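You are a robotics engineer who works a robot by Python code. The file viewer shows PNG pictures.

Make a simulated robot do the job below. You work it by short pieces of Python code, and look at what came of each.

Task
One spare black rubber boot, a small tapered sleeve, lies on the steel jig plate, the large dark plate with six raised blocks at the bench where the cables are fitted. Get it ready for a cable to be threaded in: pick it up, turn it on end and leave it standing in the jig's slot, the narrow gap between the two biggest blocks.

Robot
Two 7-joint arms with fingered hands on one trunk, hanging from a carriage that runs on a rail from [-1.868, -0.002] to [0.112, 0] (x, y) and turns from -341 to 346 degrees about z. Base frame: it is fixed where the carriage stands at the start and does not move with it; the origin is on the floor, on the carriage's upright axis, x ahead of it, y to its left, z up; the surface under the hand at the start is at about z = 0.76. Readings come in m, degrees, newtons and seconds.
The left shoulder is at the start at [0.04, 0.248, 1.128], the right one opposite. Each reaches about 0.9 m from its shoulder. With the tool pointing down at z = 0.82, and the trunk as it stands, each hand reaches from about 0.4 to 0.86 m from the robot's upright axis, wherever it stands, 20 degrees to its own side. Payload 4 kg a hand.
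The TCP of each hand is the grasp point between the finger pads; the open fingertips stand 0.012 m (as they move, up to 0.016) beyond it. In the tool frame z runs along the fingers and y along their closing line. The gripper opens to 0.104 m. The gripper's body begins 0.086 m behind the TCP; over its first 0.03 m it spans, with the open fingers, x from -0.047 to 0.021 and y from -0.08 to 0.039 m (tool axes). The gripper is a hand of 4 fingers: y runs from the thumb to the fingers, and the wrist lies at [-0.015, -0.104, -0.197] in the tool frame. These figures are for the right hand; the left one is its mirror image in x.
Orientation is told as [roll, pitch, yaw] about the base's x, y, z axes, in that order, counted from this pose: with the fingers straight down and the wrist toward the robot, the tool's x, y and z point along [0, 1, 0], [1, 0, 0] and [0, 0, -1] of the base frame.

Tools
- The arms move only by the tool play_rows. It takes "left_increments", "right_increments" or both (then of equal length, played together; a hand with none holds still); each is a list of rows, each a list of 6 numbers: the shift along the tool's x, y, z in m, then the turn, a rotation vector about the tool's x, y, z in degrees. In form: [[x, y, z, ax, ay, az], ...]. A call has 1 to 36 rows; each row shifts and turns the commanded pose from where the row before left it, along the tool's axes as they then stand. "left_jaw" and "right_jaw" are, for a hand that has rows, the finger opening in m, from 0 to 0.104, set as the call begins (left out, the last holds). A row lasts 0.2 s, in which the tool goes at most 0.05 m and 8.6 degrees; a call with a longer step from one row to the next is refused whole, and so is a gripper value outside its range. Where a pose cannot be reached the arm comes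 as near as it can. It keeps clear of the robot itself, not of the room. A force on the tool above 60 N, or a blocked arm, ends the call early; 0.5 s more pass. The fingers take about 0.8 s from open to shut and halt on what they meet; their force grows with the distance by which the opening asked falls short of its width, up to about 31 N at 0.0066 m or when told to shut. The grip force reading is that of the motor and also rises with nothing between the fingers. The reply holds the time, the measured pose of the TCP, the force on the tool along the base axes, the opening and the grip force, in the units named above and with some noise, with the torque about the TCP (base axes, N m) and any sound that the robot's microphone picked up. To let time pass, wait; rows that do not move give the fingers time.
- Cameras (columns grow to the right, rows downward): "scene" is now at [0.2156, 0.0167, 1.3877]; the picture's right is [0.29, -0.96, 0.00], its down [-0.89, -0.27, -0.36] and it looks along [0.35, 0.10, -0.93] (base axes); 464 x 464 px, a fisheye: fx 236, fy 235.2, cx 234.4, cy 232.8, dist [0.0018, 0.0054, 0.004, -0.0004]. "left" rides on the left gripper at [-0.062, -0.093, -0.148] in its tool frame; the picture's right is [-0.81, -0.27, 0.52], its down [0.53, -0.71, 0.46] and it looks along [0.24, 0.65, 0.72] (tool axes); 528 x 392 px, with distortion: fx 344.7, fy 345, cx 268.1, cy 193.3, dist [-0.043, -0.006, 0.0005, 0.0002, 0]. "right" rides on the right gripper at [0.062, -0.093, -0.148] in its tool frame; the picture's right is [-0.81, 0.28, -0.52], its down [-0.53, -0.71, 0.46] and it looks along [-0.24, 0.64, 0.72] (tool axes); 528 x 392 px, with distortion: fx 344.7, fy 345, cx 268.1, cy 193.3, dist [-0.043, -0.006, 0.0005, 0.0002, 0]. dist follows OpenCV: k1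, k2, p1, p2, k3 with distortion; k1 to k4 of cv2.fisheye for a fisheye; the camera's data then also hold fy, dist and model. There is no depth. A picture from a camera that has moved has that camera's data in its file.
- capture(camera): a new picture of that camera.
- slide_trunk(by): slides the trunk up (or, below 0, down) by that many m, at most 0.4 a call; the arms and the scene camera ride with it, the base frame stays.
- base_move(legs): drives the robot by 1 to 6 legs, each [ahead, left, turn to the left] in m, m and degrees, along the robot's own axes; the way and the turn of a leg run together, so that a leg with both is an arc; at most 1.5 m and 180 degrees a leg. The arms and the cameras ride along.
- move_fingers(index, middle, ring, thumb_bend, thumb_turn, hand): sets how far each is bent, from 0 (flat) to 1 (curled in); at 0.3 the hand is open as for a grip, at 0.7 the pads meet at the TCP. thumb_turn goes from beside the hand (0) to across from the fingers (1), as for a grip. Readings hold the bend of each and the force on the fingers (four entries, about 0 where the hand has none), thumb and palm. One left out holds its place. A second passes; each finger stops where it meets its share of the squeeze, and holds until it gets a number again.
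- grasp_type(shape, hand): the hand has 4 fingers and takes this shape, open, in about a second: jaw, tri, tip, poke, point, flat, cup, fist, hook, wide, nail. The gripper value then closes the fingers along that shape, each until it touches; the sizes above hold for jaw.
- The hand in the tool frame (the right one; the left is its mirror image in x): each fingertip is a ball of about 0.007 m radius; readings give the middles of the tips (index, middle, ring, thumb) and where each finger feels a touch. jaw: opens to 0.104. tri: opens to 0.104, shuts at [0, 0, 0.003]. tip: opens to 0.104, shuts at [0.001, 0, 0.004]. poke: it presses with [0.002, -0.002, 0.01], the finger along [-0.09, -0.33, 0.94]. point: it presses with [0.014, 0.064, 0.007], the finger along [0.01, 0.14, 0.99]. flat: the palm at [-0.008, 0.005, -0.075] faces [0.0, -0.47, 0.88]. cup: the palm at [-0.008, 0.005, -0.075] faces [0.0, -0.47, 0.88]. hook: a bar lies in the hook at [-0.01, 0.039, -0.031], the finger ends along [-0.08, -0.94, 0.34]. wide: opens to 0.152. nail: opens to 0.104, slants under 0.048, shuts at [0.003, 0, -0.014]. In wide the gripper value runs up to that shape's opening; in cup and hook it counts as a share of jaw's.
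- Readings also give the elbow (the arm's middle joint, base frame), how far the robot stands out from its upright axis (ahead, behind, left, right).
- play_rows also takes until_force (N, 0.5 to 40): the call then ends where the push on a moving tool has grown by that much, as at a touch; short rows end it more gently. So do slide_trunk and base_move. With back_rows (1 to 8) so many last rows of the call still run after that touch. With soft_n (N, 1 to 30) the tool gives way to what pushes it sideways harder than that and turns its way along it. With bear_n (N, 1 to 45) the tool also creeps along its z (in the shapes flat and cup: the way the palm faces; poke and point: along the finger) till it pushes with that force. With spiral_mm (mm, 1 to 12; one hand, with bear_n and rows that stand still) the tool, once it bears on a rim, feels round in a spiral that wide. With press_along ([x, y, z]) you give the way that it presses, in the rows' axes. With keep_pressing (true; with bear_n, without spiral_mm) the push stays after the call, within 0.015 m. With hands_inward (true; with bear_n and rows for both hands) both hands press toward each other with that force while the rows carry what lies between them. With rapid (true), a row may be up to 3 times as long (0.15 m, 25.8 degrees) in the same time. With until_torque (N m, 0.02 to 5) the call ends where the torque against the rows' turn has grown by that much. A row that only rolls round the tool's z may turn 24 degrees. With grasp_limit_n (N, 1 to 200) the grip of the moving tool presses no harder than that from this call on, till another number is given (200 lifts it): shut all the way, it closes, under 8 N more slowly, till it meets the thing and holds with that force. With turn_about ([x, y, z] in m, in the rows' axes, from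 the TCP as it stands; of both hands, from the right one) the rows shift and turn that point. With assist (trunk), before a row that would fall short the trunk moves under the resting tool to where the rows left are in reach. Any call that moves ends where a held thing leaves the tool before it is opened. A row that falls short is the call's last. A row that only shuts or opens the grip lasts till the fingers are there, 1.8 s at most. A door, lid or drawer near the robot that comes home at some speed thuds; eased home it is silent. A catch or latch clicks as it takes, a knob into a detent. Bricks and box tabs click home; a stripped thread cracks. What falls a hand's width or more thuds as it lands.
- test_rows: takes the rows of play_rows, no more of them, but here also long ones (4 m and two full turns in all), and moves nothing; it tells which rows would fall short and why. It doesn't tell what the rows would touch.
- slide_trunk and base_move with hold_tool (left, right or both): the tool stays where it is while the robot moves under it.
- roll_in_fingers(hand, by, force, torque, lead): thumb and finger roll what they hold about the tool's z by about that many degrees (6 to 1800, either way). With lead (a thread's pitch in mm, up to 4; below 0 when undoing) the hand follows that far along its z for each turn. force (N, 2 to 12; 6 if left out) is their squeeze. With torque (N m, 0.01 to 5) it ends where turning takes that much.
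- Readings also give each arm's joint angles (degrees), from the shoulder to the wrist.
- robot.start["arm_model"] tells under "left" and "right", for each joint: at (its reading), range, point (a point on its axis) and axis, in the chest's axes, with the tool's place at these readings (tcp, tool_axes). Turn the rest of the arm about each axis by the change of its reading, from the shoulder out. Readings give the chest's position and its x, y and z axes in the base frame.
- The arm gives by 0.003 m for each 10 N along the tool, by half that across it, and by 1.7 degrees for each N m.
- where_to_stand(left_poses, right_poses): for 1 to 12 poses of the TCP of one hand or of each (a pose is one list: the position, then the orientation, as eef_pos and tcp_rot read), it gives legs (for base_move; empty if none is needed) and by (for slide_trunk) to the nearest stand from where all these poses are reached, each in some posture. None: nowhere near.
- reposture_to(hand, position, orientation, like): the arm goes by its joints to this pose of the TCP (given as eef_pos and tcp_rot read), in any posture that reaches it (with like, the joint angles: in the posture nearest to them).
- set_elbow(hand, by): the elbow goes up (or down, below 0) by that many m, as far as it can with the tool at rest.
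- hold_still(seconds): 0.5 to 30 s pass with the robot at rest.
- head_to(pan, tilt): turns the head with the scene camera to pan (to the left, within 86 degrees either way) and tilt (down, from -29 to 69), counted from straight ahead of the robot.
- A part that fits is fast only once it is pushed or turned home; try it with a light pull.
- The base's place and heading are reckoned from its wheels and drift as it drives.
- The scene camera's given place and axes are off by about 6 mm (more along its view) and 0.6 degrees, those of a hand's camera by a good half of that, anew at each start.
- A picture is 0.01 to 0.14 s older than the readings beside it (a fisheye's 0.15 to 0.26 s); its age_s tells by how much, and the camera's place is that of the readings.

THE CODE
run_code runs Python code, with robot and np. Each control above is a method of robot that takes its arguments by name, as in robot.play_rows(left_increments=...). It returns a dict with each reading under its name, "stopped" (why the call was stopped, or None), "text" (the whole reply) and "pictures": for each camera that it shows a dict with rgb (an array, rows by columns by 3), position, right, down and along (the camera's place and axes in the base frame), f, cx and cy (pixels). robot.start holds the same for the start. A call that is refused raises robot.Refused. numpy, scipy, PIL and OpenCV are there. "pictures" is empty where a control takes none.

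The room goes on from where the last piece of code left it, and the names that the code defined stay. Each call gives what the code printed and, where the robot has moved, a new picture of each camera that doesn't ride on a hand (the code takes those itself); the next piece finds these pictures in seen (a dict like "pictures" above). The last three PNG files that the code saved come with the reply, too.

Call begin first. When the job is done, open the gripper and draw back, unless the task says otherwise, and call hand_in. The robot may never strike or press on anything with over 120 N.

Request:
begin()

```text
The code runs in /workdir/runs/start0.
clock: 0.0
left_eef_pos: [0.5333, 0.3462, 0.9995]
left_tcp_rot: [-0.1, 0.0, -0.1]
left_ft_force: [-0.4, -0.7, -0.5]
left_ft_torque: [0.01, -0.03, 0.02]
left_gripper_width: 0.1039
left_finger_force: 0.0
left_shape: jaw
left_bend: [0.3, 0.3, 0.3, 0.3, 0.97]
left_finger forces: [0.0, 0.0, 0.1, 0.0, 0.0, 0.0]
left_fingertips: [[-0.0062, 0.0581, 0.0037], [0.0109, 0.0588, 0.0042], [0.0276, 0.0592, -0.0005], [0.0002, -0.0585, 0.0018]]
left_joint angles: [38.1, 54.9, -14.1, 115.9, 53.2, -95.0, 29.0]
left_elbow: [0.1823, 0.5088, 0.9941]
right_eef_pos: [0.6024, -0.203, 1.0686]
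right_tcp_rot: [0.0, 0.1, 0.0]
right_ft_force: [0.3, 0.6, -0.9]
right_ft_torque: [0.03, -0.02, 0.02]
right_gripper_width: 0.1038
right_finger_force: 0.0
right_shape: jaw
right_bend: [0.3, 0.3, 0.3, 0.3, 0.97]
right_finger forces: [0.1, 0.0, 0.0, 0.0, 0.0, 0.0]
right_fingertips: [[0.0055, 0.0584, 0.0028], [-0.0109, 0.0588, 0.0041], [-0.0279, 0.0589, -0.0001], [-0.0002, -0.0597, 0.0011]]
right_joint angles: [84.3, 45.3, -61.4, 100.6, -118.8, 91.0, -132.5]
right_elbow: [0.2877, -0.4574, 1.121]
trunk travel left (down, up): [-0.25, 0.513]
robot x, y, heading: [0.0018, 0.0022, -0.0]
stands out: [0.679, 0.094, 0.592, 0.541]
chest position: [0.0005, 0.0001, 1.1281]
chest axes: [[1.0, 0.0, 0.0], [0.0, 1.0, 0.0], [0.0, 0.0, 1.0]]
head pan, tilt: [16.7, 68.8]
at 0 s; pictures: scene
```

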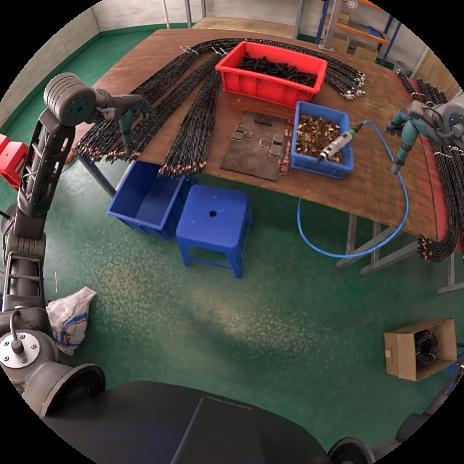

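```python
from PIL import Image
import cv2, json
print(robot.start.keys())
for k,v in robot.start['pictures'].items():
    print(k,{a:b for a,b in v.items() if a!='rgb'})
print(robot.start['arm_model'])
s=robot.start['pictures']['scene']['rgb']
Image.fromarray(s[90:200,200:310]).resize((880,880),Image.BICUBIC).save('a.png')
for c in ['left','right']:
    r=robot.capture(camera=c)
    p=r['pictures'][c]
    print({a:b for a,b in p.items() if a!='rgb'})
    Image.fromarray(p['rgb']).resize((1056,784),Image.BICUBIC).save(c+'.png')
```

```text
dict_keys(['stopped', 'text', 'clock', 'left_eef_pos', 'left_tcp_rot', 'left_ft_force', 'left_ft_torque', 'left_gripper_width', 'left_finger_force', 'left_shape', 'left_bend', 'left_finger forces', 'left_fingertips', 'left_joint angles', 'left_elbow', 'right_eef_pos', 'right_tcp_rot', 'right_ft_force', 'right_ft_torque', 'right_gripper_width', 'right_finger_force', 'right_shape', 'right_bend', 'right_finger forces', 'right_fingertips', 'right_joint angles', 'right_elbow', 'trunk travel left (down, up)', 'robot x, y, heading', 'stands out', 'chest position', 'chest axes', 'head pan, tilt', 'pictures', 'arm_model'])
scene {'position': array([0.2156, 0.0167, 1.3877]), 'right': array([ 0.288 , -0.9576,  0.    ]), 'down': array([-0.8925, -0.2685, -0.3624]), 'along': array([ 0.347 ,  0.1044, -0.932 ]), 'f': 236.0, 'cx': 234.4, 'cy': 232.8, 'fy': 235.2, 'dist': array([ 0.0018,  0.0054,  0.004 , -0.0004]), 'model': 'fisheye', 'age_s': 0.206}
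right {'position': array([ 0.5096, -0.1409,  1.2168]), 'right': array([ 0.2755, -0.8107,  0.5166]), 'down': array([-0.7133, -0.5326, -0.4554]), 'along': array([ 0.6444, -0.2431, -0.725 ]), 'f': 344.7, 'cx': 268.1, 'cy': 193.3, 'fy': 345.0, 'dist': array([-0.043 , -0.006 ,  0.0005,  0.0002,  0.    ]), 'model': 'radial', 'age_s': 0.038}
left {'position': array([0.442 , 0.2835, 1.1473]), 'right': array([-0.2728, -0.811 , -0.5176]), 'down': array([-0.7136,  0.5314, -0.4565]), 'along': array([ 0.6453,  0.2447, -0.7237]), 'f': 344.7, 'cx': 268.1, 'cy': 193.3, 'fy': 345.0, 'dist': array([-0.043 , -0.006 ,  0.0005,  0.0002,  0.    ]), 'model': 'radial', 'age_s': 0.044}
{'left': {'at': [38.08, 54.85, -14.1, 115.86, 53.17, -95.04, 29.02], 'range': [[-66.0, 170.0], [-23.0, 147.0], [-147.0, 147.0], [2.0, 144.0], [-164.0, 164.0], [-115.0, 115.0], [-172.0, 172.0]], 'point': [[0.04, 0.1765, 0.0], [0.04, 0.2483, 0.0], [0.0746, 0.3279, -0.0441], [0.1825, 0.5093, -0.1334], [0.2765, 0.4757, -0.0731], [0.4301, 0.3603, 0.069], [0.4632, 0.3603, 0.0251]], 'axis': [[0.0, -1.0, 0.0], [0.7871, 0.0, 0.6168], [-0.3551, -0.8177, 0.4532], [0.2974, -0.5584, -0.7745], [-0.6427, 0.4828, -0.5949], [-0.3869, -0.8747, -0.2919], [-0.6023, 0.0, 0.7983]], 'slides': [False, False, False, False, False, False, False], 'tcp': [0.5347, 0.3453, -0.1281], 'tool_axes': [[-0.0003, 1.0, -0.0003], [1.0, 0.0003, 0.0006], [0.0006, -0.0003, -1.0]]}, 'right': {'at': [84.29, 45.29, -61.35, 100.6, -118.78, 91.03, -132.48], 'range': [[-66.0, 170.0], [-23.0, 147.0], [-147.0, 147.0], [2.0, 144.0], [-164.0, 164.0], [-115.0, 115.0], [-172.0, 172.0]], 'point': [[0.04, -0.1765, 0.0], [0.04, -0.2483, 0.0], [0.1081, -0.3174, -0.0068], [0.2877, -0.4599, -0.0099], [0.372, -0.3949, 0.0376], [0.4983, -0.2186, 0.1382], [0.5314, -0.2186, 0.0943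]], 'axis': [[0.0, -1.0, 0.0], [-0.0995, 0.0, -0.995], [0.7, -0.7107, -0.07], [-0.2517, -0.3373, 0.9071], [0.5281, 0.7376, 0.4208], [-0.5896, 0.6751, -0.4433], [0.6015, 0.0007, -0.7989]], 'slides': [False, False, False, False, False, False, False], 'tcp': [0.6026, -0.2035, -0.0591], 'tool_axes': [[-0.0006, 1.0, 0.0004], [1.0, 0.0006, -0.0004], [-0.0004, 0.0004, -1.0]]}}
{'position': array([0.442 , 0.2835, 1.1473]), 'right': array([-0.2728, -0.811 , -0.5176]), 'down': array([-0.7136,  0.5314, -0.4565]), 'along': array([ 0.6453,  0.2447, -0.7237]), 'f': 344.7, 'cx': 268.1, 'cy': 193.3, 'fy': 345.0, 'dist': array([-0.043 , -0.006 ,  0.0005,  0.0002,  0.    ]), 'model': 'radial', 'age_s': 0.044}
{'position': array([ 0.5096, -0.1409,  1.2168]), 'right': array([ 0.2755, -0.8107,  0.5166]), 'down': array([-0.7133, -0.5326, -0.4554]), 'along': array([ 0.6444, -0.2431, -0.725 ]), 'f': 344.7, 'cx': 268.1, 'cy': 193.3, 'fy': 345.0, 'dist': array([-0.043 , -0.006 ,  0.0005,  0.0002,  0.    ]), 'model': 'radial', 'age_s': 0.038}
at 0 s; pictures: a.png, left.png, right.png
```

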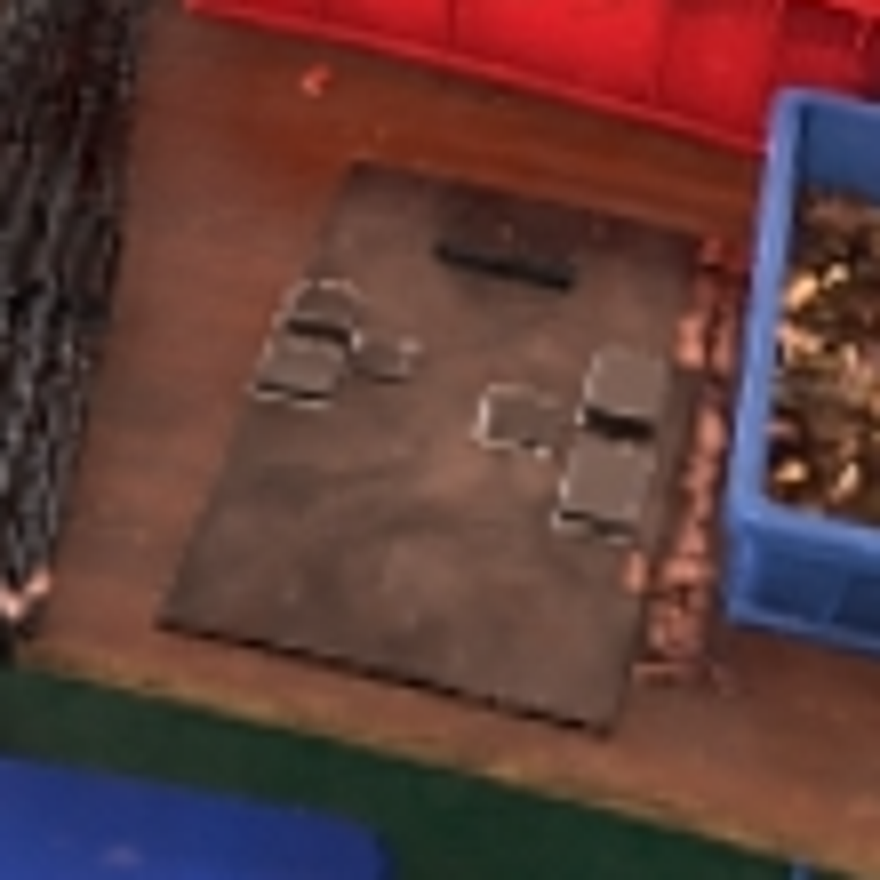

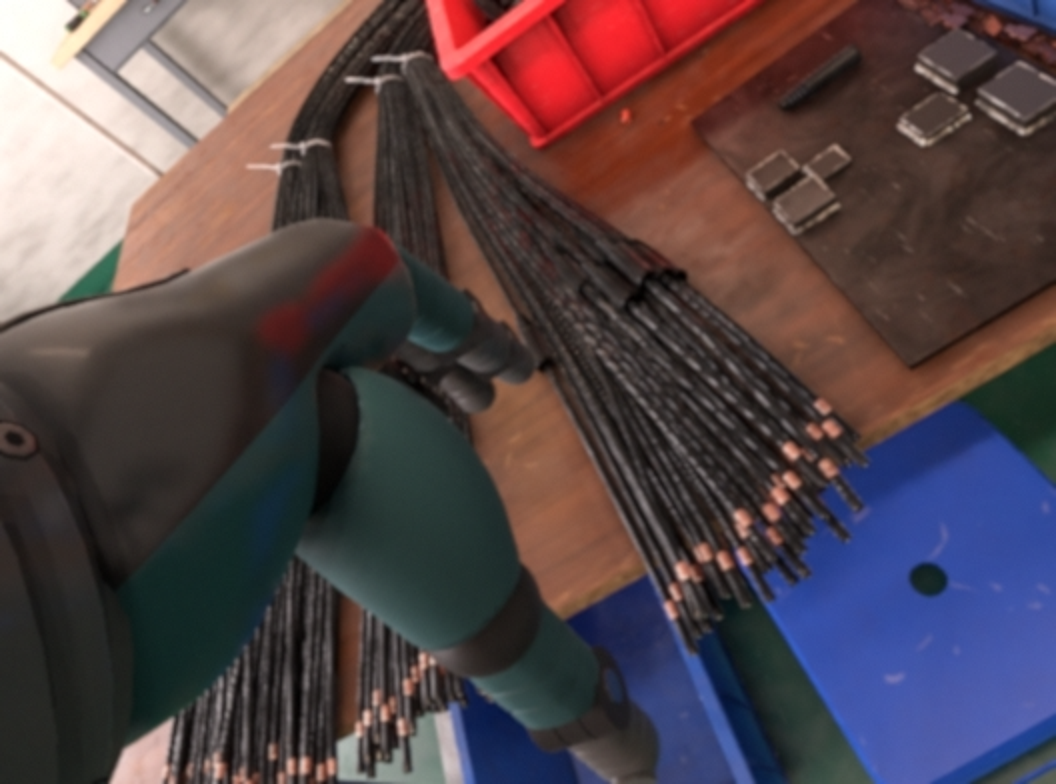

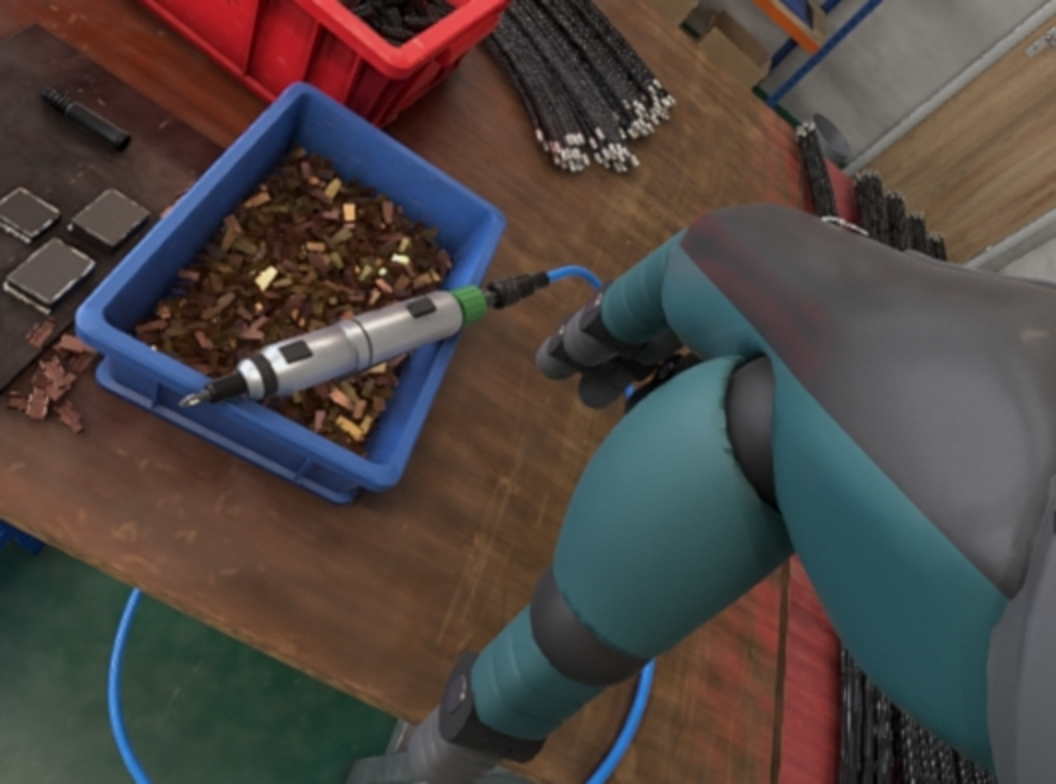

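```python
from scipy.spatial.transform import Rotation as Rot
np.set_printoptions(precision=4,suppress=True)
def Kof(p): return np.array([[p['f'],0,p['cx']],[0,p.get('fy',p['f']),p['cy']],[0,0,1.]])
def Rof(p):
    M=np.array([p['right'],p['down'],p['along']],float).T
    u,s,vt=np.linalg.svd(M); return u@vt
def ray(p,u,v):
    pt=np.array([[[u,v]]],float)
    if p['model']=='fisheye': n=cv2.fisheye.undistortPoints(pt,Kof(p),np.array(p['dist'],float))
    else: n=cv2.undistortPoints(pt,Kof(p),np.array(p['dist'],float))
    d=Rof(p)@np.array([n[0,0,0],n[0,0,1],1.]); return d/np.linalg.norm(d)
def onz(p,u,v,z):
    d=ray(p,u,v); o=np.array(p['position']); return o+d*(z-o[2])/d[2]
def proj(p,P):
    P=np.atleast_2d(np.array(P,float)); c=(P-np.array(p['position']))@Rof(p)
    if p['model']=='fisheye': uv,_=cv2.fisheye.projectPoints(c[None],np.zeros(3),np.zeros(3),Kof(p),np.array(p['dist'],float))
    else: uv,_=cv2.projectPoints(c,np.zeros(3),np.zeros(3),Kof(p),np.array(p['dist'],float))
    return uv.reshape(-1,2)
def tri(obs):
    A=np.zeros((3,3));b=np.zeros(3)
    for p,u,v in obs:
        d=ray(p,u,v);M=np.eye(3)-np.outer(d,d);A+=M;b+=M@np.array(p['position'])
    X=np.linalg.solve(A,b)
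    return X,[np.round(proj(p,X)[0]-[u,v],1) for p,u,v in obs]
def crop(p,x0,y0,x1,y1,name,sc=None,gamma=1.0,grid=True):
    im=p['rgb'][y0:y1,x0:x1].astype(float)/255
    im=(im**gamma*255).astype(np.uint8)
    if sc is None: sc=max(1,int(1000/max(x1-x0,y1-y0)))
    im=cv2.resize(im,None,fx=sc,fy=sc,interpolation=cv2.INTER_CUBIC)
    if grid:
        st=10 if (x1-x0)<=160 else (20 if x1-x0<=300 else 50)
        for x in range((x0//st+1)*st,x1,st):
            X=int((x-x0+.5)*sc); cv2.line(im,(X,0),(X,8),(255,255,0),1); cv2.putText(im,str(x),(X-12,20),0,.38,(255,255,0),1)
        for y in range((y0//st+1)*st,y1,st):
            Y=int((y-y0+.5)*sc); cv2.line(im,(0,Y),(8,Y),(255,255,0),1); cv2.putText(im,str(y),(10,Y+4),0,.38,(255,255,0),1)
    Image.fromarray(im).save(name); return im
S0=robot.start['pictures']['scene'];L0=robot.start['pictures']['left'];R0=robot.start['pictures']['right']
f=lambda a:(a+.5)/2-.5
g=lambda x,y:(200+(x+.5)/8-.5,90+(y+.5)/8-.5)
print('boot left end',tri([(S0,*g(438,252)),(L0,f(782),f(103)),(R0,f(45),f(95))]))
print('boot right end',tri([(S0,*g(575,278)),(L0,f(857),f(52)),(R0,f(125),f(142))]))
print('big far',tri([(S0,*g(628,385)),(L0,f(955),f(55)),(R0,f(110),f(217))]))
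print('big near',tri([(S0,*g(607,480)),(L0,f(1020),f(92)),(R0,f(50),f(270))]))
print('mid',tri([(S0,*g(520,417)),(L0,f(935),f(115)),(R0,f(25),f(212))]))
print('plate FL',tri([(S0,*g(355,163)),(L0,f(692),f(122)),(R0,f(37),f(26))]))
print('plate NL',tri([(S0,*g(160,625)),(L0,f(912),f(362))]))
for uv in [(355,163),(160,625),(610,732),(705,238)]: print(onz(S0,*g(*uv),0.765))
```

```text
boot left end (array([0.877 , 0.1434, 0.7829]), [array([-1.2,  2.4]), array([-0.4, -3.6]), array([ 2.3, -2.8])])
boot right end (array([0.879 , 0.0802, 0.7833]), [array([-1.5,  2.5]), array([-1., -5.]), array([ 2.4, -1.6])])
big far (array([0.8155, 0.045 , 0.785 ]), [array([-1.9,  2.5]), array([ 0.4, -5.1]), array([ 3.3, -2.4])])
big near (array([0.756 , 0.0434, 0.7858]), [array([-2.2,  2.4]), array([ 1.2, -5.5]), array([ 3.8, -2.6])])
mid (array([0.7834, 0.0844, 0.7823]), [array([-1.4,  2.5]), array([-0.6, -5.1]), array([ 2.2, -2.2])])
plate FL (array([0.9374, 0.199 , 0.7743]), [array([-1. ,  2.8]), array([-1.8, -4.4]), array([ 1.9, -2.2])])
plate NL (array([0.6438, 0.1977, 0.7714]), [array([-0.6,  1.1]), array([-1.1, -3.5])])
[0.9673 0.2028 0.765 ]
[0.653 0.199 0.765]
[0.6555 0.0112 0.765 ]
[0.97   0.0239 0.765 ]
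at 0 s; pictures: none, as the robot has not moved
```

```python
RB=np.array([[0,1,0],[1,0,0],[0,0,-1.]]).T
def rpy2R(r): return Rot.from_euler('xyz',r,degrees=True).as_matrix()@RB
def R2rpy(R): return Rot.from_matrix(R@RB.T).as_euler('xyz',degrees=True)
last=robot.start
def upd(r):
    global last
    last=r; return r
def pose(h,r=None):
    r=r or last
    return np.array(r[h+'_eef_pos'],float),rpy2R(r[h+'_tcp_rot'])
def mkrows(p0,R0_,p1,R1,step=0.03,ang=6.,nmin=1):
    rv=Rot.from_matrix(R0_.T@R1).as_rotvec()
    n=int(max(nmin,np.ceil(np.linalg.norm(p1-p0)/step),np.ceil(np.degrees(np.linalg.norm(rv))/ang)))
    rows=[];R=R0_.copy();dR=Rot.from_rotvec(rv/n).as_matrix()
    for i in range(n):
        rows.append([float(x) for x in list(R.T@(p1-p0)/n)+list(np.degrees(rv/n))]);R=R@dR
    return rows
def show(r,h):
    print('stopped:',r['stopped'],'t',r['clock'])
    for k in ['eef_pos','tcp_rot','ft_force','ft_torque','gripper_width','finger_force','finger forces','joint angles','elbow']:
        print(' ',k,r[h+'_'+k])
def go(h,p1,R1=None,step=0.03,ang=6.,test=False,quiet=False,**kw):
    p0,Ra=pose(h)
    if R1 is None: R1=Ra
    R1=np.array(R1,float)
    if R1.shape==(3,): R1=rpy2R(R1)
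    rows=mkrows(p0,Ra,np.array(p1,float),R1,step,ang)
    if test:
        r=robot.test_rows(**{h+'_increments':rows}); print(r['text']); return r
    r=upd(robot.play_rows(**{h+'_increments':rows},**kw))
    if not quiet: show(r,h)
    return r
def cap(c):
    r=robot.capture(camera=c); return r['pictures'][c]
r=upd(robot.base_move(legs=[[0.105,0,0]]));print(r['text'])
```

```text
clock: 1.5
left_eef_pos: [0.6393, 0.3453, 1.0006]
left_tcp_rot: [-0.1, -0.1, -0.1]
left_ft_force: [0.2, 0.2, -0.3]
left_ft_torque: [-0.02, 0.03, -0.01]
left_gripper_width: 0.1037
left_finger_force: 0.1
left_shape: jaw
left_bend: [0.3, 0.3, 0.3, 0.3, 0.97]
left_finger forces: [0.0, 0.0, 0.0, 0.0, 0.0, 0.0]
left_fingertips: [[-0.0062, 0.0581, 0.0037], [0.0109, 0.0588, 0.0042], [0.0276, 0.0592, -0.0005], [0.0002, -0.0585, 0.0018]]
left_joint angles: [38.1, 54.8, -14.1, 115.9, 53.2, -95.0, 29.0]
left_elbow: [0.2867, 0.5087, 0.9985]
right_eef_pos: [0.708, -0.2031, 1.0697]
right_tcp_rot: [0.0, 0.1, 0.0]
right_ft_force: [0.2, 0.3, -0.3]
right_ft_torque: [0.01, -0.03, -0.02]
right_gripper_width: 0.1037
right_finger_force: 0.1
right_shape: jaw
right_bend: [0.3, 0.3, 0.3, 0.3, 0.97]
right_finger forces: [0.1, 0.0, 0.1, 0.0, 0.1, 0.1]
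right_fingertips: [[0.0055, 0.0584, 0.0028], [-0.0109, 0.0588, 0.0041], [-0.0279, 0.0589, -0.0001], [-0.0002, -0.0597, 0.0011]]
right_joint angles: [84.3, 45.3, -61.3, 100.6, -118.8, 91.0, -132.5]
right_elbow: [0.3934, -0.4607, 1.1184]
trunk travel left (down, up): [-0.25, 0.513]
robot x, y, heading: [0.1047, 0.0018, 0.1]
stands out: [0.679, 0.094, 0.592, 0.541]
chest position: [0.1049, 0.0003, 1.1283]
chest axes: [[1.0, 0.0, 0.0006], [0.0, 1.0, 0.0], [-0.0006, 0.0, 1.0]]
head pan, tilt: [16.7, 68.8]
at 2 s; pictures: scene
```

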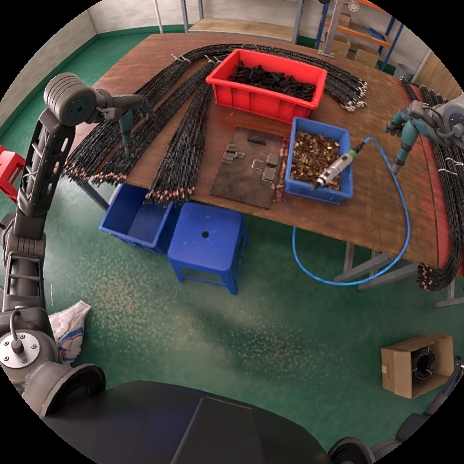

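```python
S1=seen['scene']
La=cap('left');Ra_=cap('right')
go('left',[0.74,0.17,0.92],[0,0,0],test=True)
r=go('left',[0.74,0.17,0.92],[0,0,0])
L1=cap('left')
crop(L1,0,0,528,392,'a.png',sc=2)
r=go('left',[0.76,0.13,0.86],[0,0,0])
L2=cap('left')
crop(L2,0,0,528,392,'b.png',sc=2)
```

```text
every row is in reach
left fingertips at the last pose, as now bent (base frame): [[0.798, 0.164, 0.916], [0.799, 0.181, 0.915], [0.8, 0.198, 0.919], [0.681, 0.17, 0.917]]
stopped: None t 3.6
  eef_pos [0.7396, 0.1692, 0.9192]
  tcp_rot [-0.1, 0.0, -0.1]
  ft_force [-0.2, -0.1, -0.4]
  ft_torque [0.0, -0.01, -0.01]
  gripper_width 0.1037
  finger_force 0.0
  finger forces [0.0, 0.0, 0.0, 0.0, 0.0, 0.0]
  joint angles [50.9, 28.0, -38.4, 97.0, 30.4, -90.6, 36.9]
  elbow [0.3889, 0.3871, 0.9586]
stopped: None t 4.8
  eef_pos [0.7601, 0.1335, 0.8603]
  tcp_rot [-0.1, 0.0, -0.1]
  ft_force [-0.1, -0.1, -0.2]
  ft_torque [0.0, -0.02, -0.04]
  gripper_width 0.1037
  finger_force 0.0
  finger forces [0.1, 0.1, 0.0, 0.0, 0.0, 0.0]
  joint angles [49.2, 22.3, -42.7, 88.9, 24.7, -83.5, 38.6]
  elbow [0.3943, 0.3533, 0.9447]
at 5 s; pictures: scene, a.png, b.png
```

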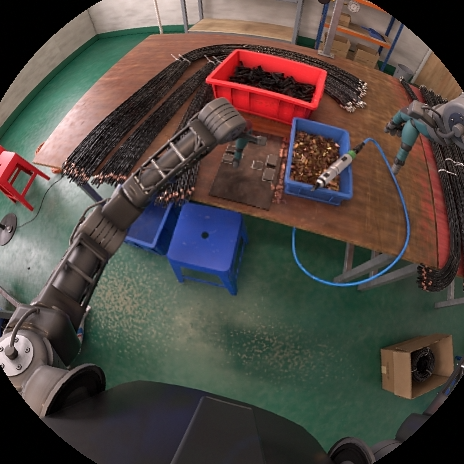

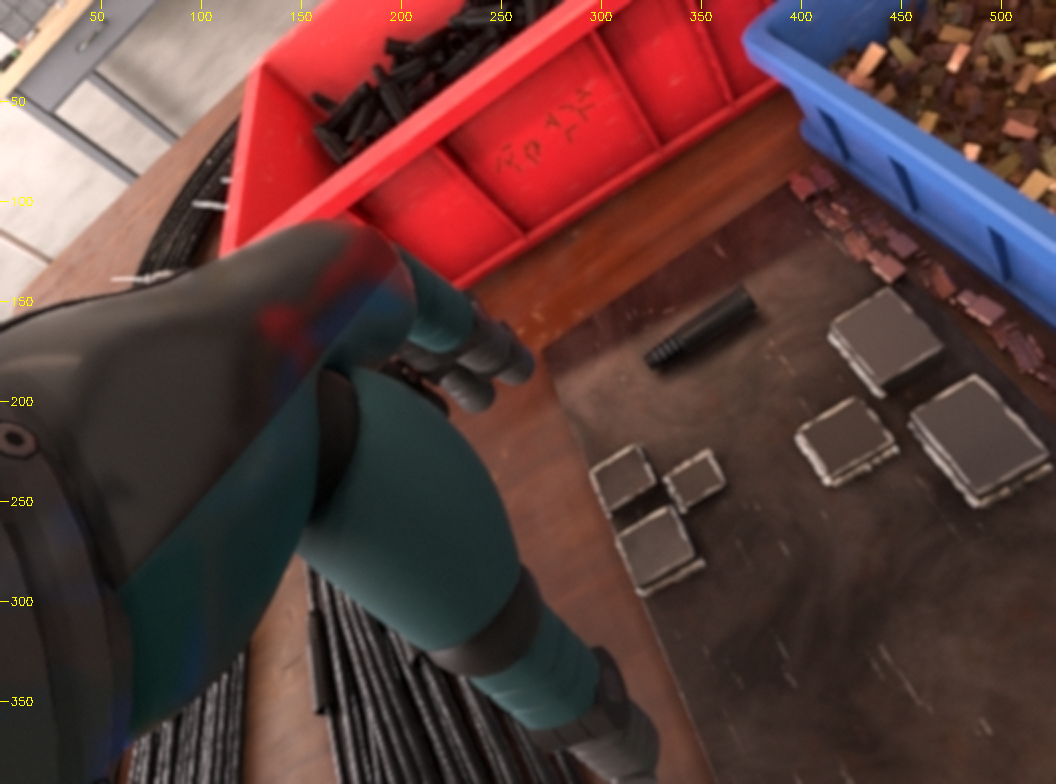

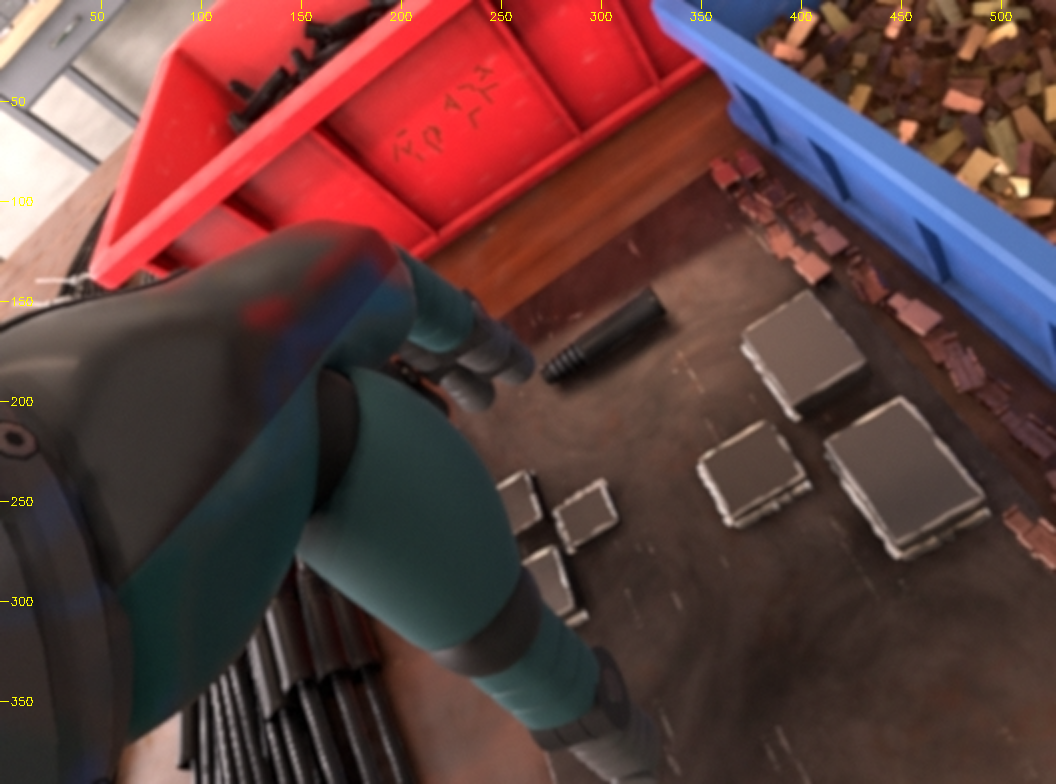

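```python
crop(L2,260,125,350,205,'a.png',gamma=0.6)
crop(L2,340,135,500,290,'b.png',gamma=0.7)
crop(L1,385,135,528,265,'c.png',gamma=0.7)
```

```text
at 5 s; pictures: a.png, b.png, c.png
```

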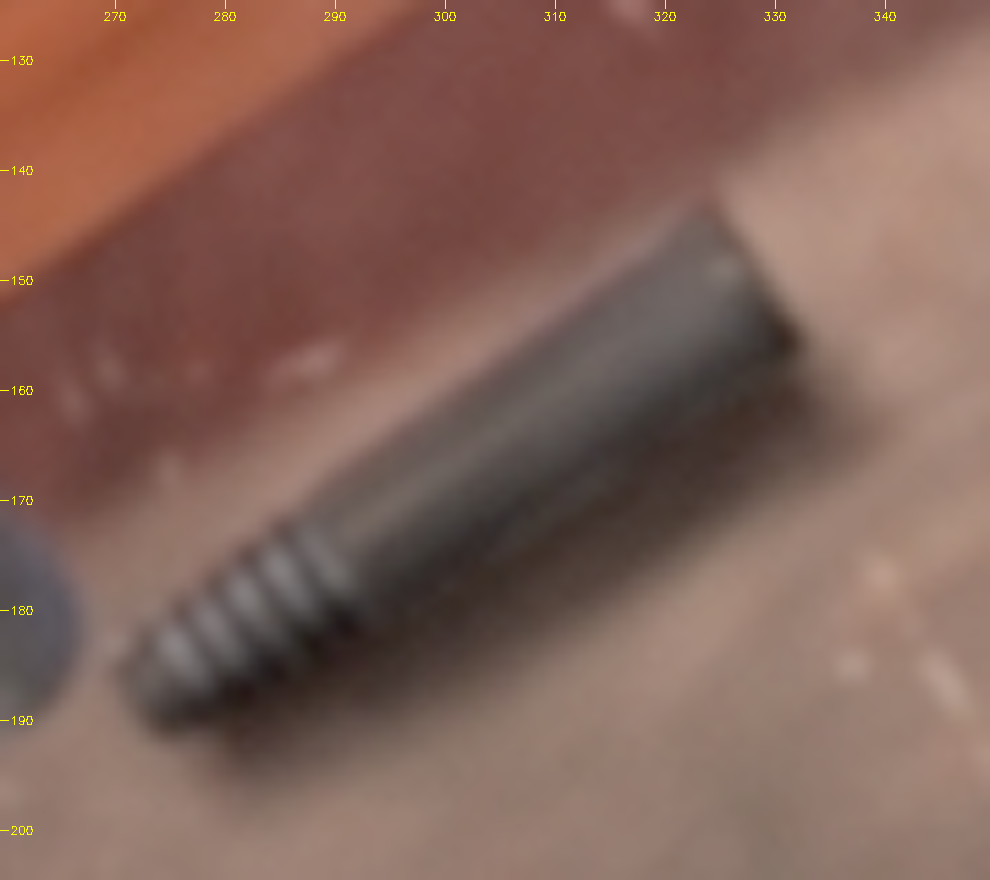

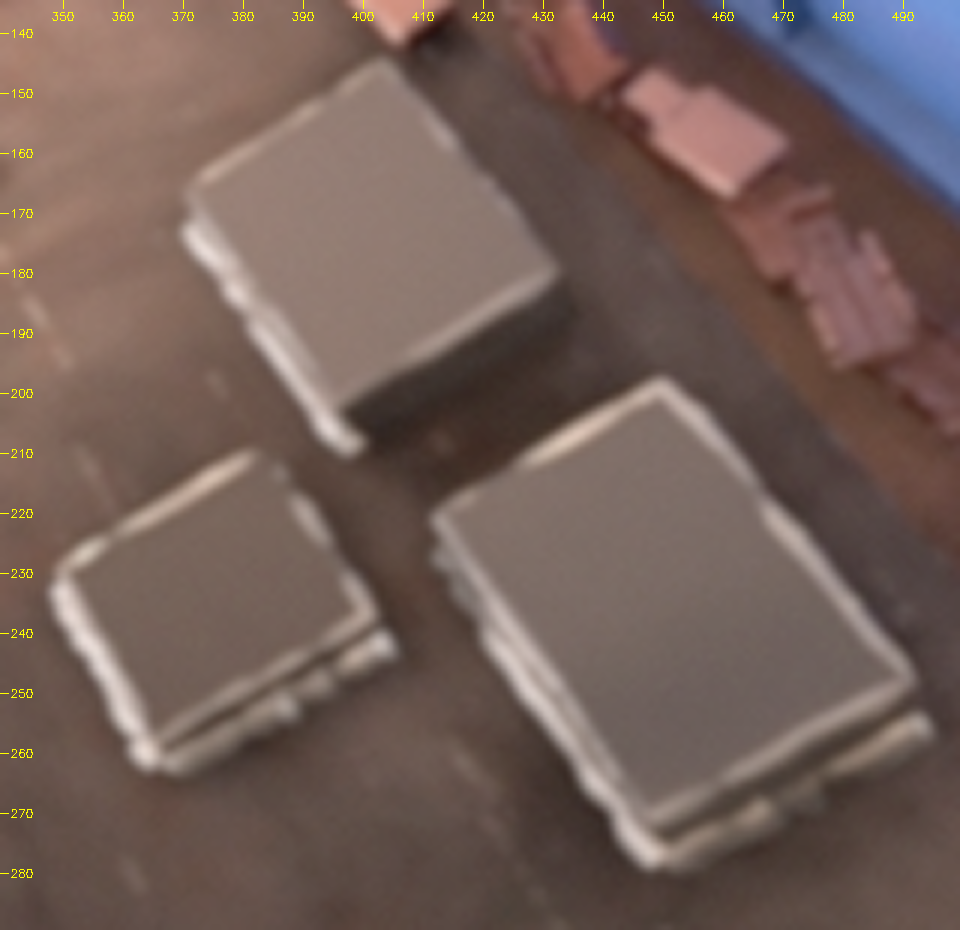

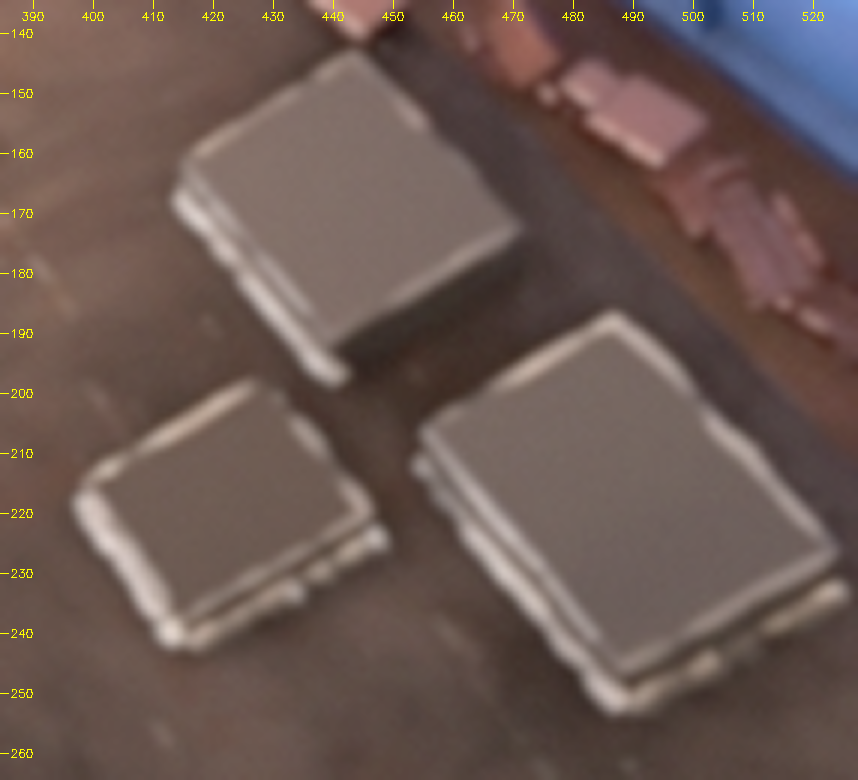

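```python
def c2(x,y,x0,y0,sc): return (x0+(x+.5)/sc-.5,y0+(y+.5)/sc-.5)
A2=[c2(*q,340,135,6) for q in [(186,188),(383,58),(560,270),(338,412),(430,515),(662,375),(917,680),(652,828)]]
A1=[c2(*q,385,135,6) for q in [(180,162),(354,47),(523,230),(330,348),(419,430),(613,310),(840,552),(620,673)]]
for a,b in zip(A1,A2): print(tri([(L1,*a),(L2,*b)]))
r=go('left',[0.80,0.06,0.92],[0,0,0],quiet=True)
L3=cap('left');crop(L3,0,0,528,392,'a.png',sc=2)
r=go('left',[0.78,0.16,0.87],[-20,0,-25],quiet=True);show(r,'left')
L4=cap('left');crop(L4,0,0,528,392,'b.png',sc=2)
```

```text
(array([0.8379, 0.0589, 0.7759]), [array([-0. , -0.4]), array([0. , 0.4])])
(array([0.8352, 0.0297, 0.7813]), [array([-0.,  0.]), array([ 0., -0.])])
(array([0.7945, 0.0303, 0.7827]), [array([-0.1, -0.7]), array([0.2, 0.9])])
(array([0.7973, 0.0593, 0.7758]), [array([-0.1, -0.5]), array([0.2, 0.6])])
(array([0.7785, 0.0574, 0.7781]), [array([-0.2, -0.6]), array([0.3, 0.7])])
(array([0.7784, 0.0285, 0.7803]), [array([-0.1, -0.3]), array([0.1, 0.4])])
(array([0.7377, 0.0274, 0.7759]), [array([-0.5, -0.6]), array([0.6, 0.7])])
(array([0.7379, 0.0567, 0.774 ]), [array([-0.3, -0.3]), array([0.3, 0.4])])
stopped: None t 7.6
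  eef_pos [0.7803, 0.1607, 0.8705]
  tcp_rot [-19.6, -0.1, -24.8]
  ft_force [-0.2, 0.3, 0.4]
  ft_torque [0.0, 0.02, 0.01]
  gripper_width 0.1037
  finger_force 0.2
  finger forces [0.0, 0.1, 0.2, 0.0, 0.1, 0.0]
  joint angles [49.4, 24.2, -28.6, 73.4, 59.7, -74.1, 1.3]
  elbow [0.3905, 0.3676, 0.9512]
at 8 s; pictures: scene, a.png, b.png
```

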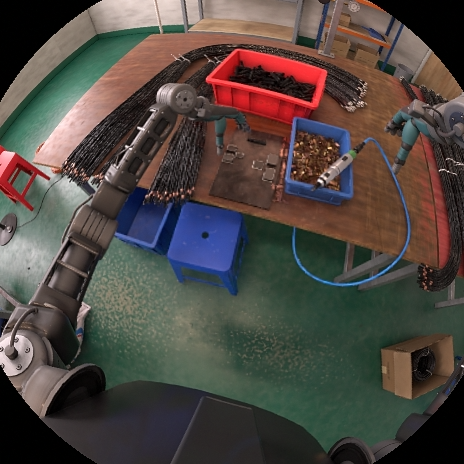

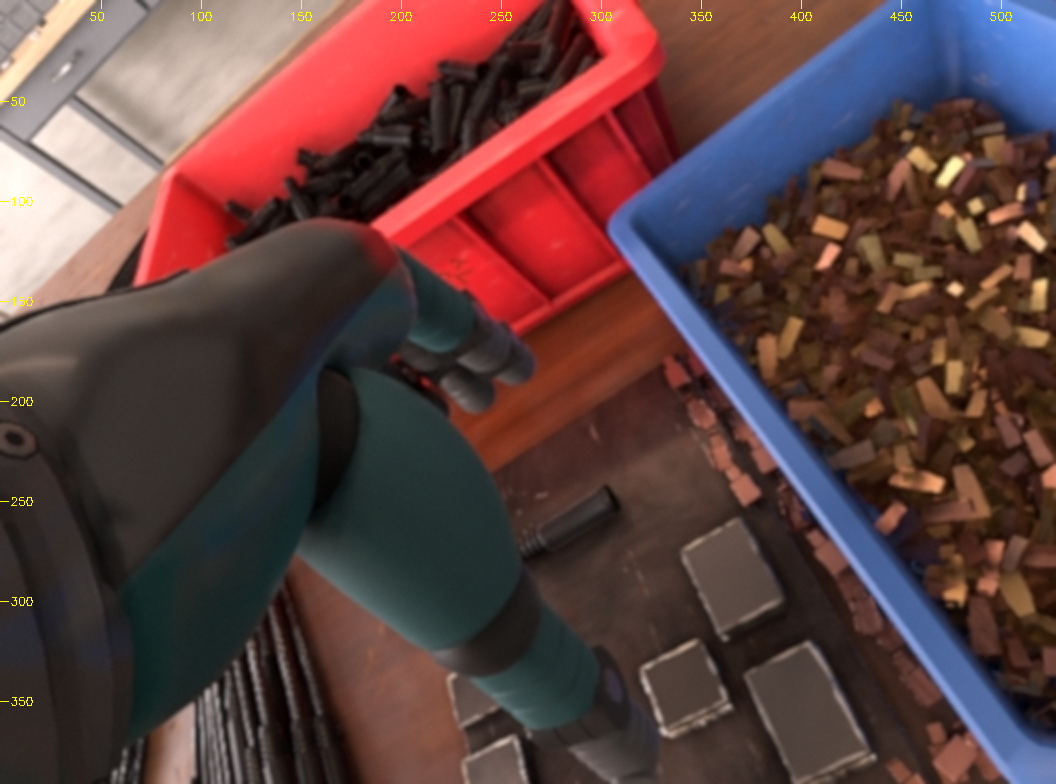

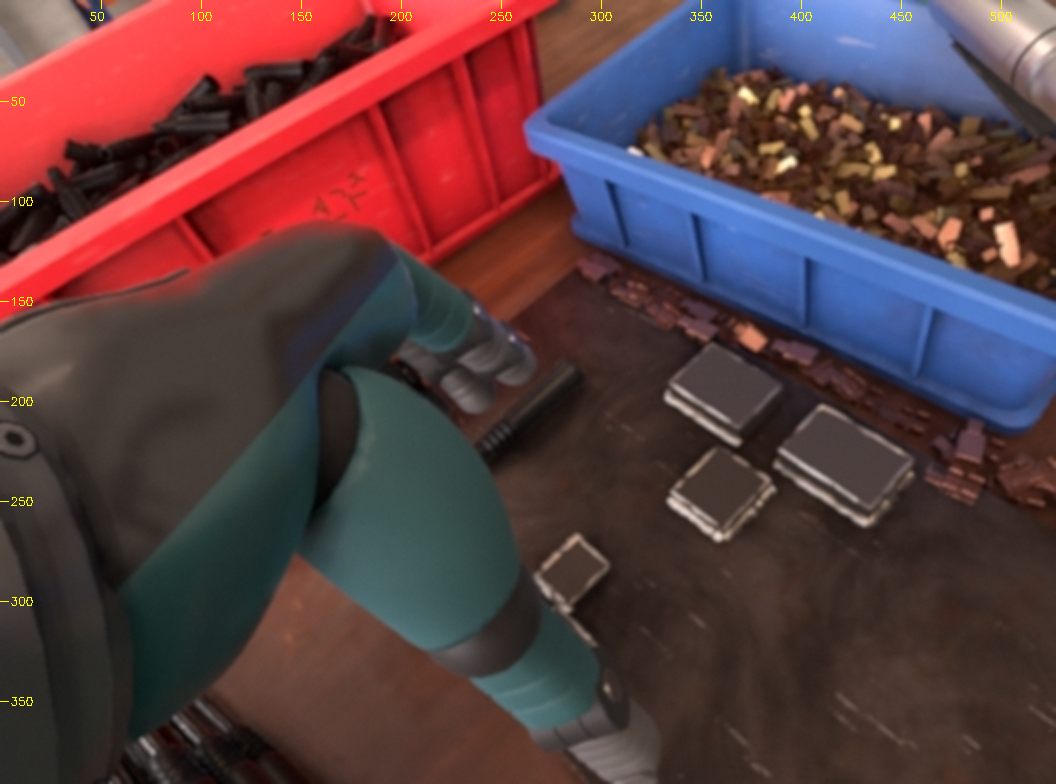

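```python
crop(L3,310,250,450,392,'a.png',sc=7,gamma=0.7)
crop(L4,325,160,465,280,'b.png',sc=7,gamma=0.7)
crop(L1,310,130,390,195,'c.png',sc=11,gamma=0.6)
```

```text
at 8 s; pictures: a.png, b.png, c.png
```

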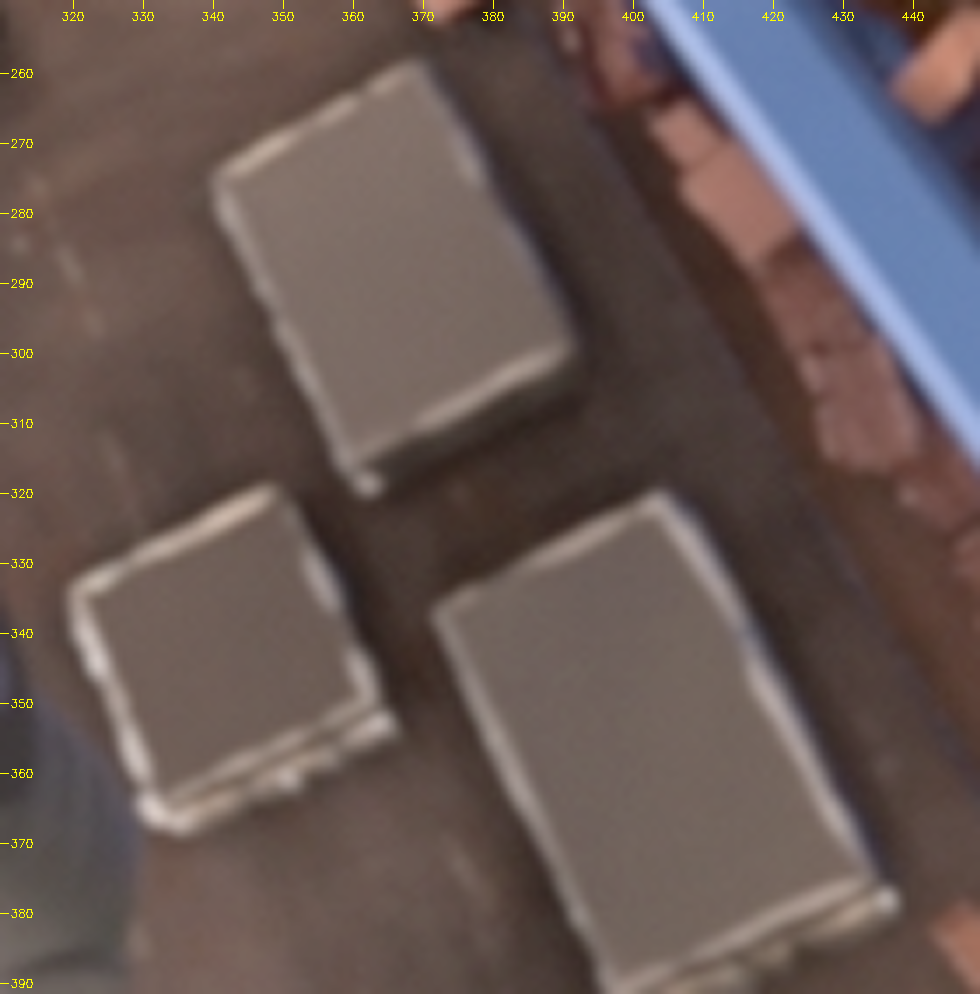

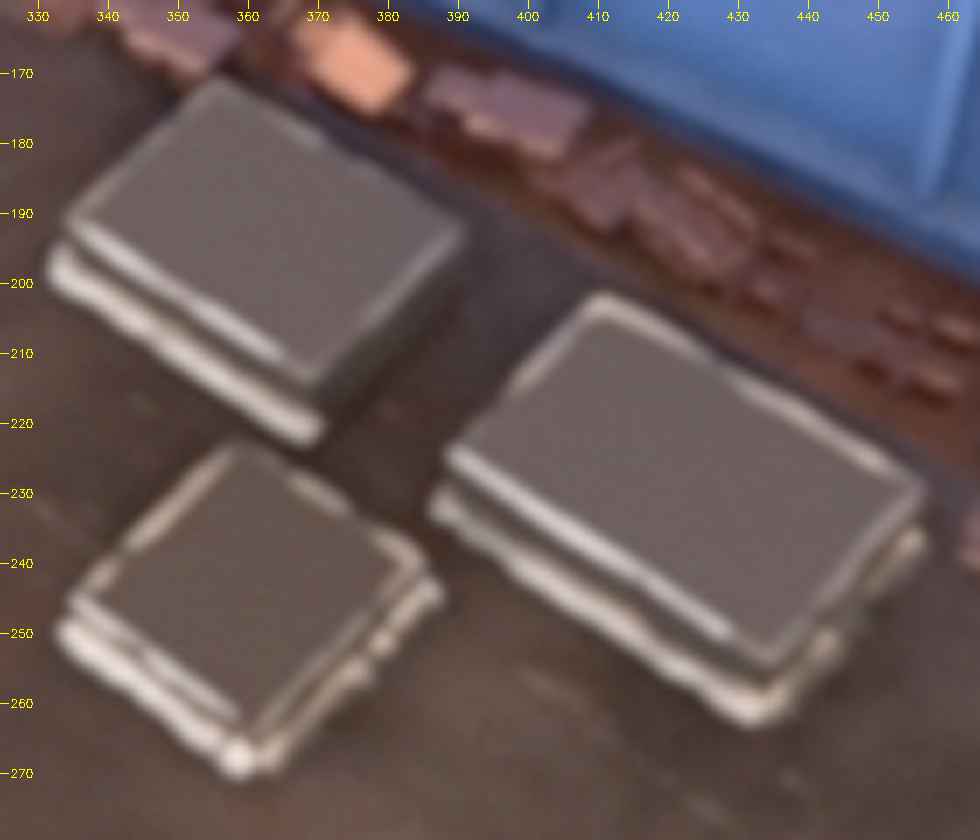

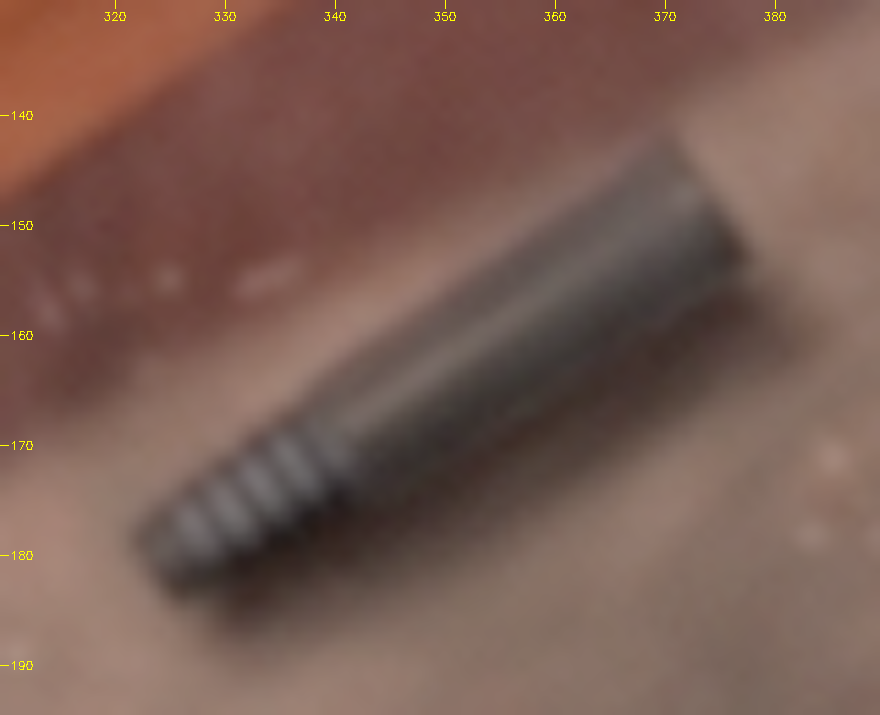

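```python
A3=[c2(*q,310,250,7) for q in [(211,176),(419,57),(577,352),(347,472),(430,612),(663,489),(878,880),(612,995)]]
A4=[c2(*q,325,160,7) for q in [(62,220),(222,76),(468,232),(312,385),(442,456),(600,291),(926,490),(770,662)]]
BL=[]
for a,b,c,d in zip(A1,A2,A3,A4):
    X,e=tri([(L1,*a),(L2,*b),(L3,*c),(L4,*d)]);BL.append(X);print(X,np.array(e).ravel())
print('weld',tri([(L1,*c2(335,375,385,135,6)),(L2,*c2(347,442,340,135,6)),(L3,*c2(368,487,310,250,7)),(L4,*c2(305,432,325,160,7))]))
print('wide end',tri([(L1,*c2(712,195,310,130,11)),(L2,*c2(760,270,260,125,11)),(L3,f(613),f(499)),(L4,f(576),f(370))]))
print('thin end',tri([(L1,*c2(155,562,310,130,11)),(L2,*c2(142,697,260,125,11))]))
for P,pts,o in [(L1,[(668,130),(755,262),(130,530),(178,598),(290,415),(365,505)],(310,130,11)),(L2,[(712,197),(808,345),(115,660),(165,735),(290,505),(365,610)],(260,125,11))]:
    W=[onz(P,*c2(*q,*o),0.773) for q in pts];print(np.array(W)); print([np.linalg.norm(W[i]-W[i+1]) for i in (0,2,4)])
print('blue corner',tri([(L1,f(745),f(35)),(L3,f(610),f(222)),(L4,f(527),f(125))]))
print('red corner R',tri([(L3,f(660),f(45)),(L4,f(555),f(-8))]))
print('red corner L',tri([(L1,f(222),f(255)),(L2,f(92),f(275))]))
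```

```text
[0.8363 0.0585 0.7778] [ 0.8 -0.5  0.6  0.3 -0.9  0.  -0.4  0.2]
[0.8359 0.0284 0.7795] [ 1.1 -0.2  1.6 -0.3 -1.4  0.5 -1.1  0. ]
[0.7962 0.0287 0.7784] [ 0.7 -0.6  1.8  0.9 -1.6 -0.1 -0.7 -0.1]
[0.7958 0.0589 0.7782] [ 0.9 -0.8  0.9  0.4 -1.1  0.1 -0.5  0.4]
[0.7782 0.057  0.7782] [ 0.5 -0.6  1.1  0.6 -1.3 -0.3 -0.2  0.3]
[0.7784 0.0275 0.7795] [ 1.1 -0.6  1.6  0.1 -1.6  0.1 -0.8  0.3]
[0.7365 0.0273 0.7784] [ 0.8 -0.7  2.   0.8 -1.6 -0.1 -0.8  0.2]
[0.7364 0.0566 0.7788] [ 0.9 -1.   0.9  0.2 -1.   0.2 -0.4  0.8]
weld (array([0.7963, 0.0595, 0.7687]), [array([ 0.7, -0.5]), array([1.4, 0.9]), array([-1.4, -0.3]), array([-0.5, -0. ])])
wide end (array([0.8775, 0.0793, 0.7759]), [array([ 1.5, -0.2]), array([1.1, 0.4]), array([-1.5,  0.2]), array([-1.1, -0.2])])
thin end (array([0.8811, 0.1436, 0.7711]), [array([-0., -0.]), array([0., 0.])])
[[0.8903 0.08   0.773 ]
 [0.8712 0.0809 0.773 ]
 [0.8847 0.144  0.773 ]
 [0.8743 0.1431 0.773 ]
 [0.886  0.1248 0.773 ]
 [0.8716 0.1231 0.773 ]]
[np.float64(0.019168264430001258), np.float64(0.010462401595274376), np.float64(0.01445459906505481)]
[[0.8911 0.0803 0.773 ]
 [0.8716 0.0799 0.773 ]
 [0.8848 0.144  0.773 ]
 [0.8744 0.1423 0.773 ]
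 [0.8885 0.1242 0.773 ]
 [0.8738 0.1221 0.773 ]]
[np.float64(0.019544018721004308), np.float64(0.010518837050619779), np.float64(0.014881532064338595)]
blue corner (array([0.9775, 0.0067, 0.8367]), [array([ 1.3, -0.2]), array([-0.4,  0.4]), array([-0.9, -0.2])])
red corner R (array([ 1.0185, -0.0602,  0.8725]), [array([1.4, 1.5]), array([-1.1, -1.4])])
red corner L (array([1.0337, 0.3323, 0.8937]), [array([1. , 4.5]), array([-1.4, -4.9])])
at 8 s; pictures: none, as the robot has not moved
```

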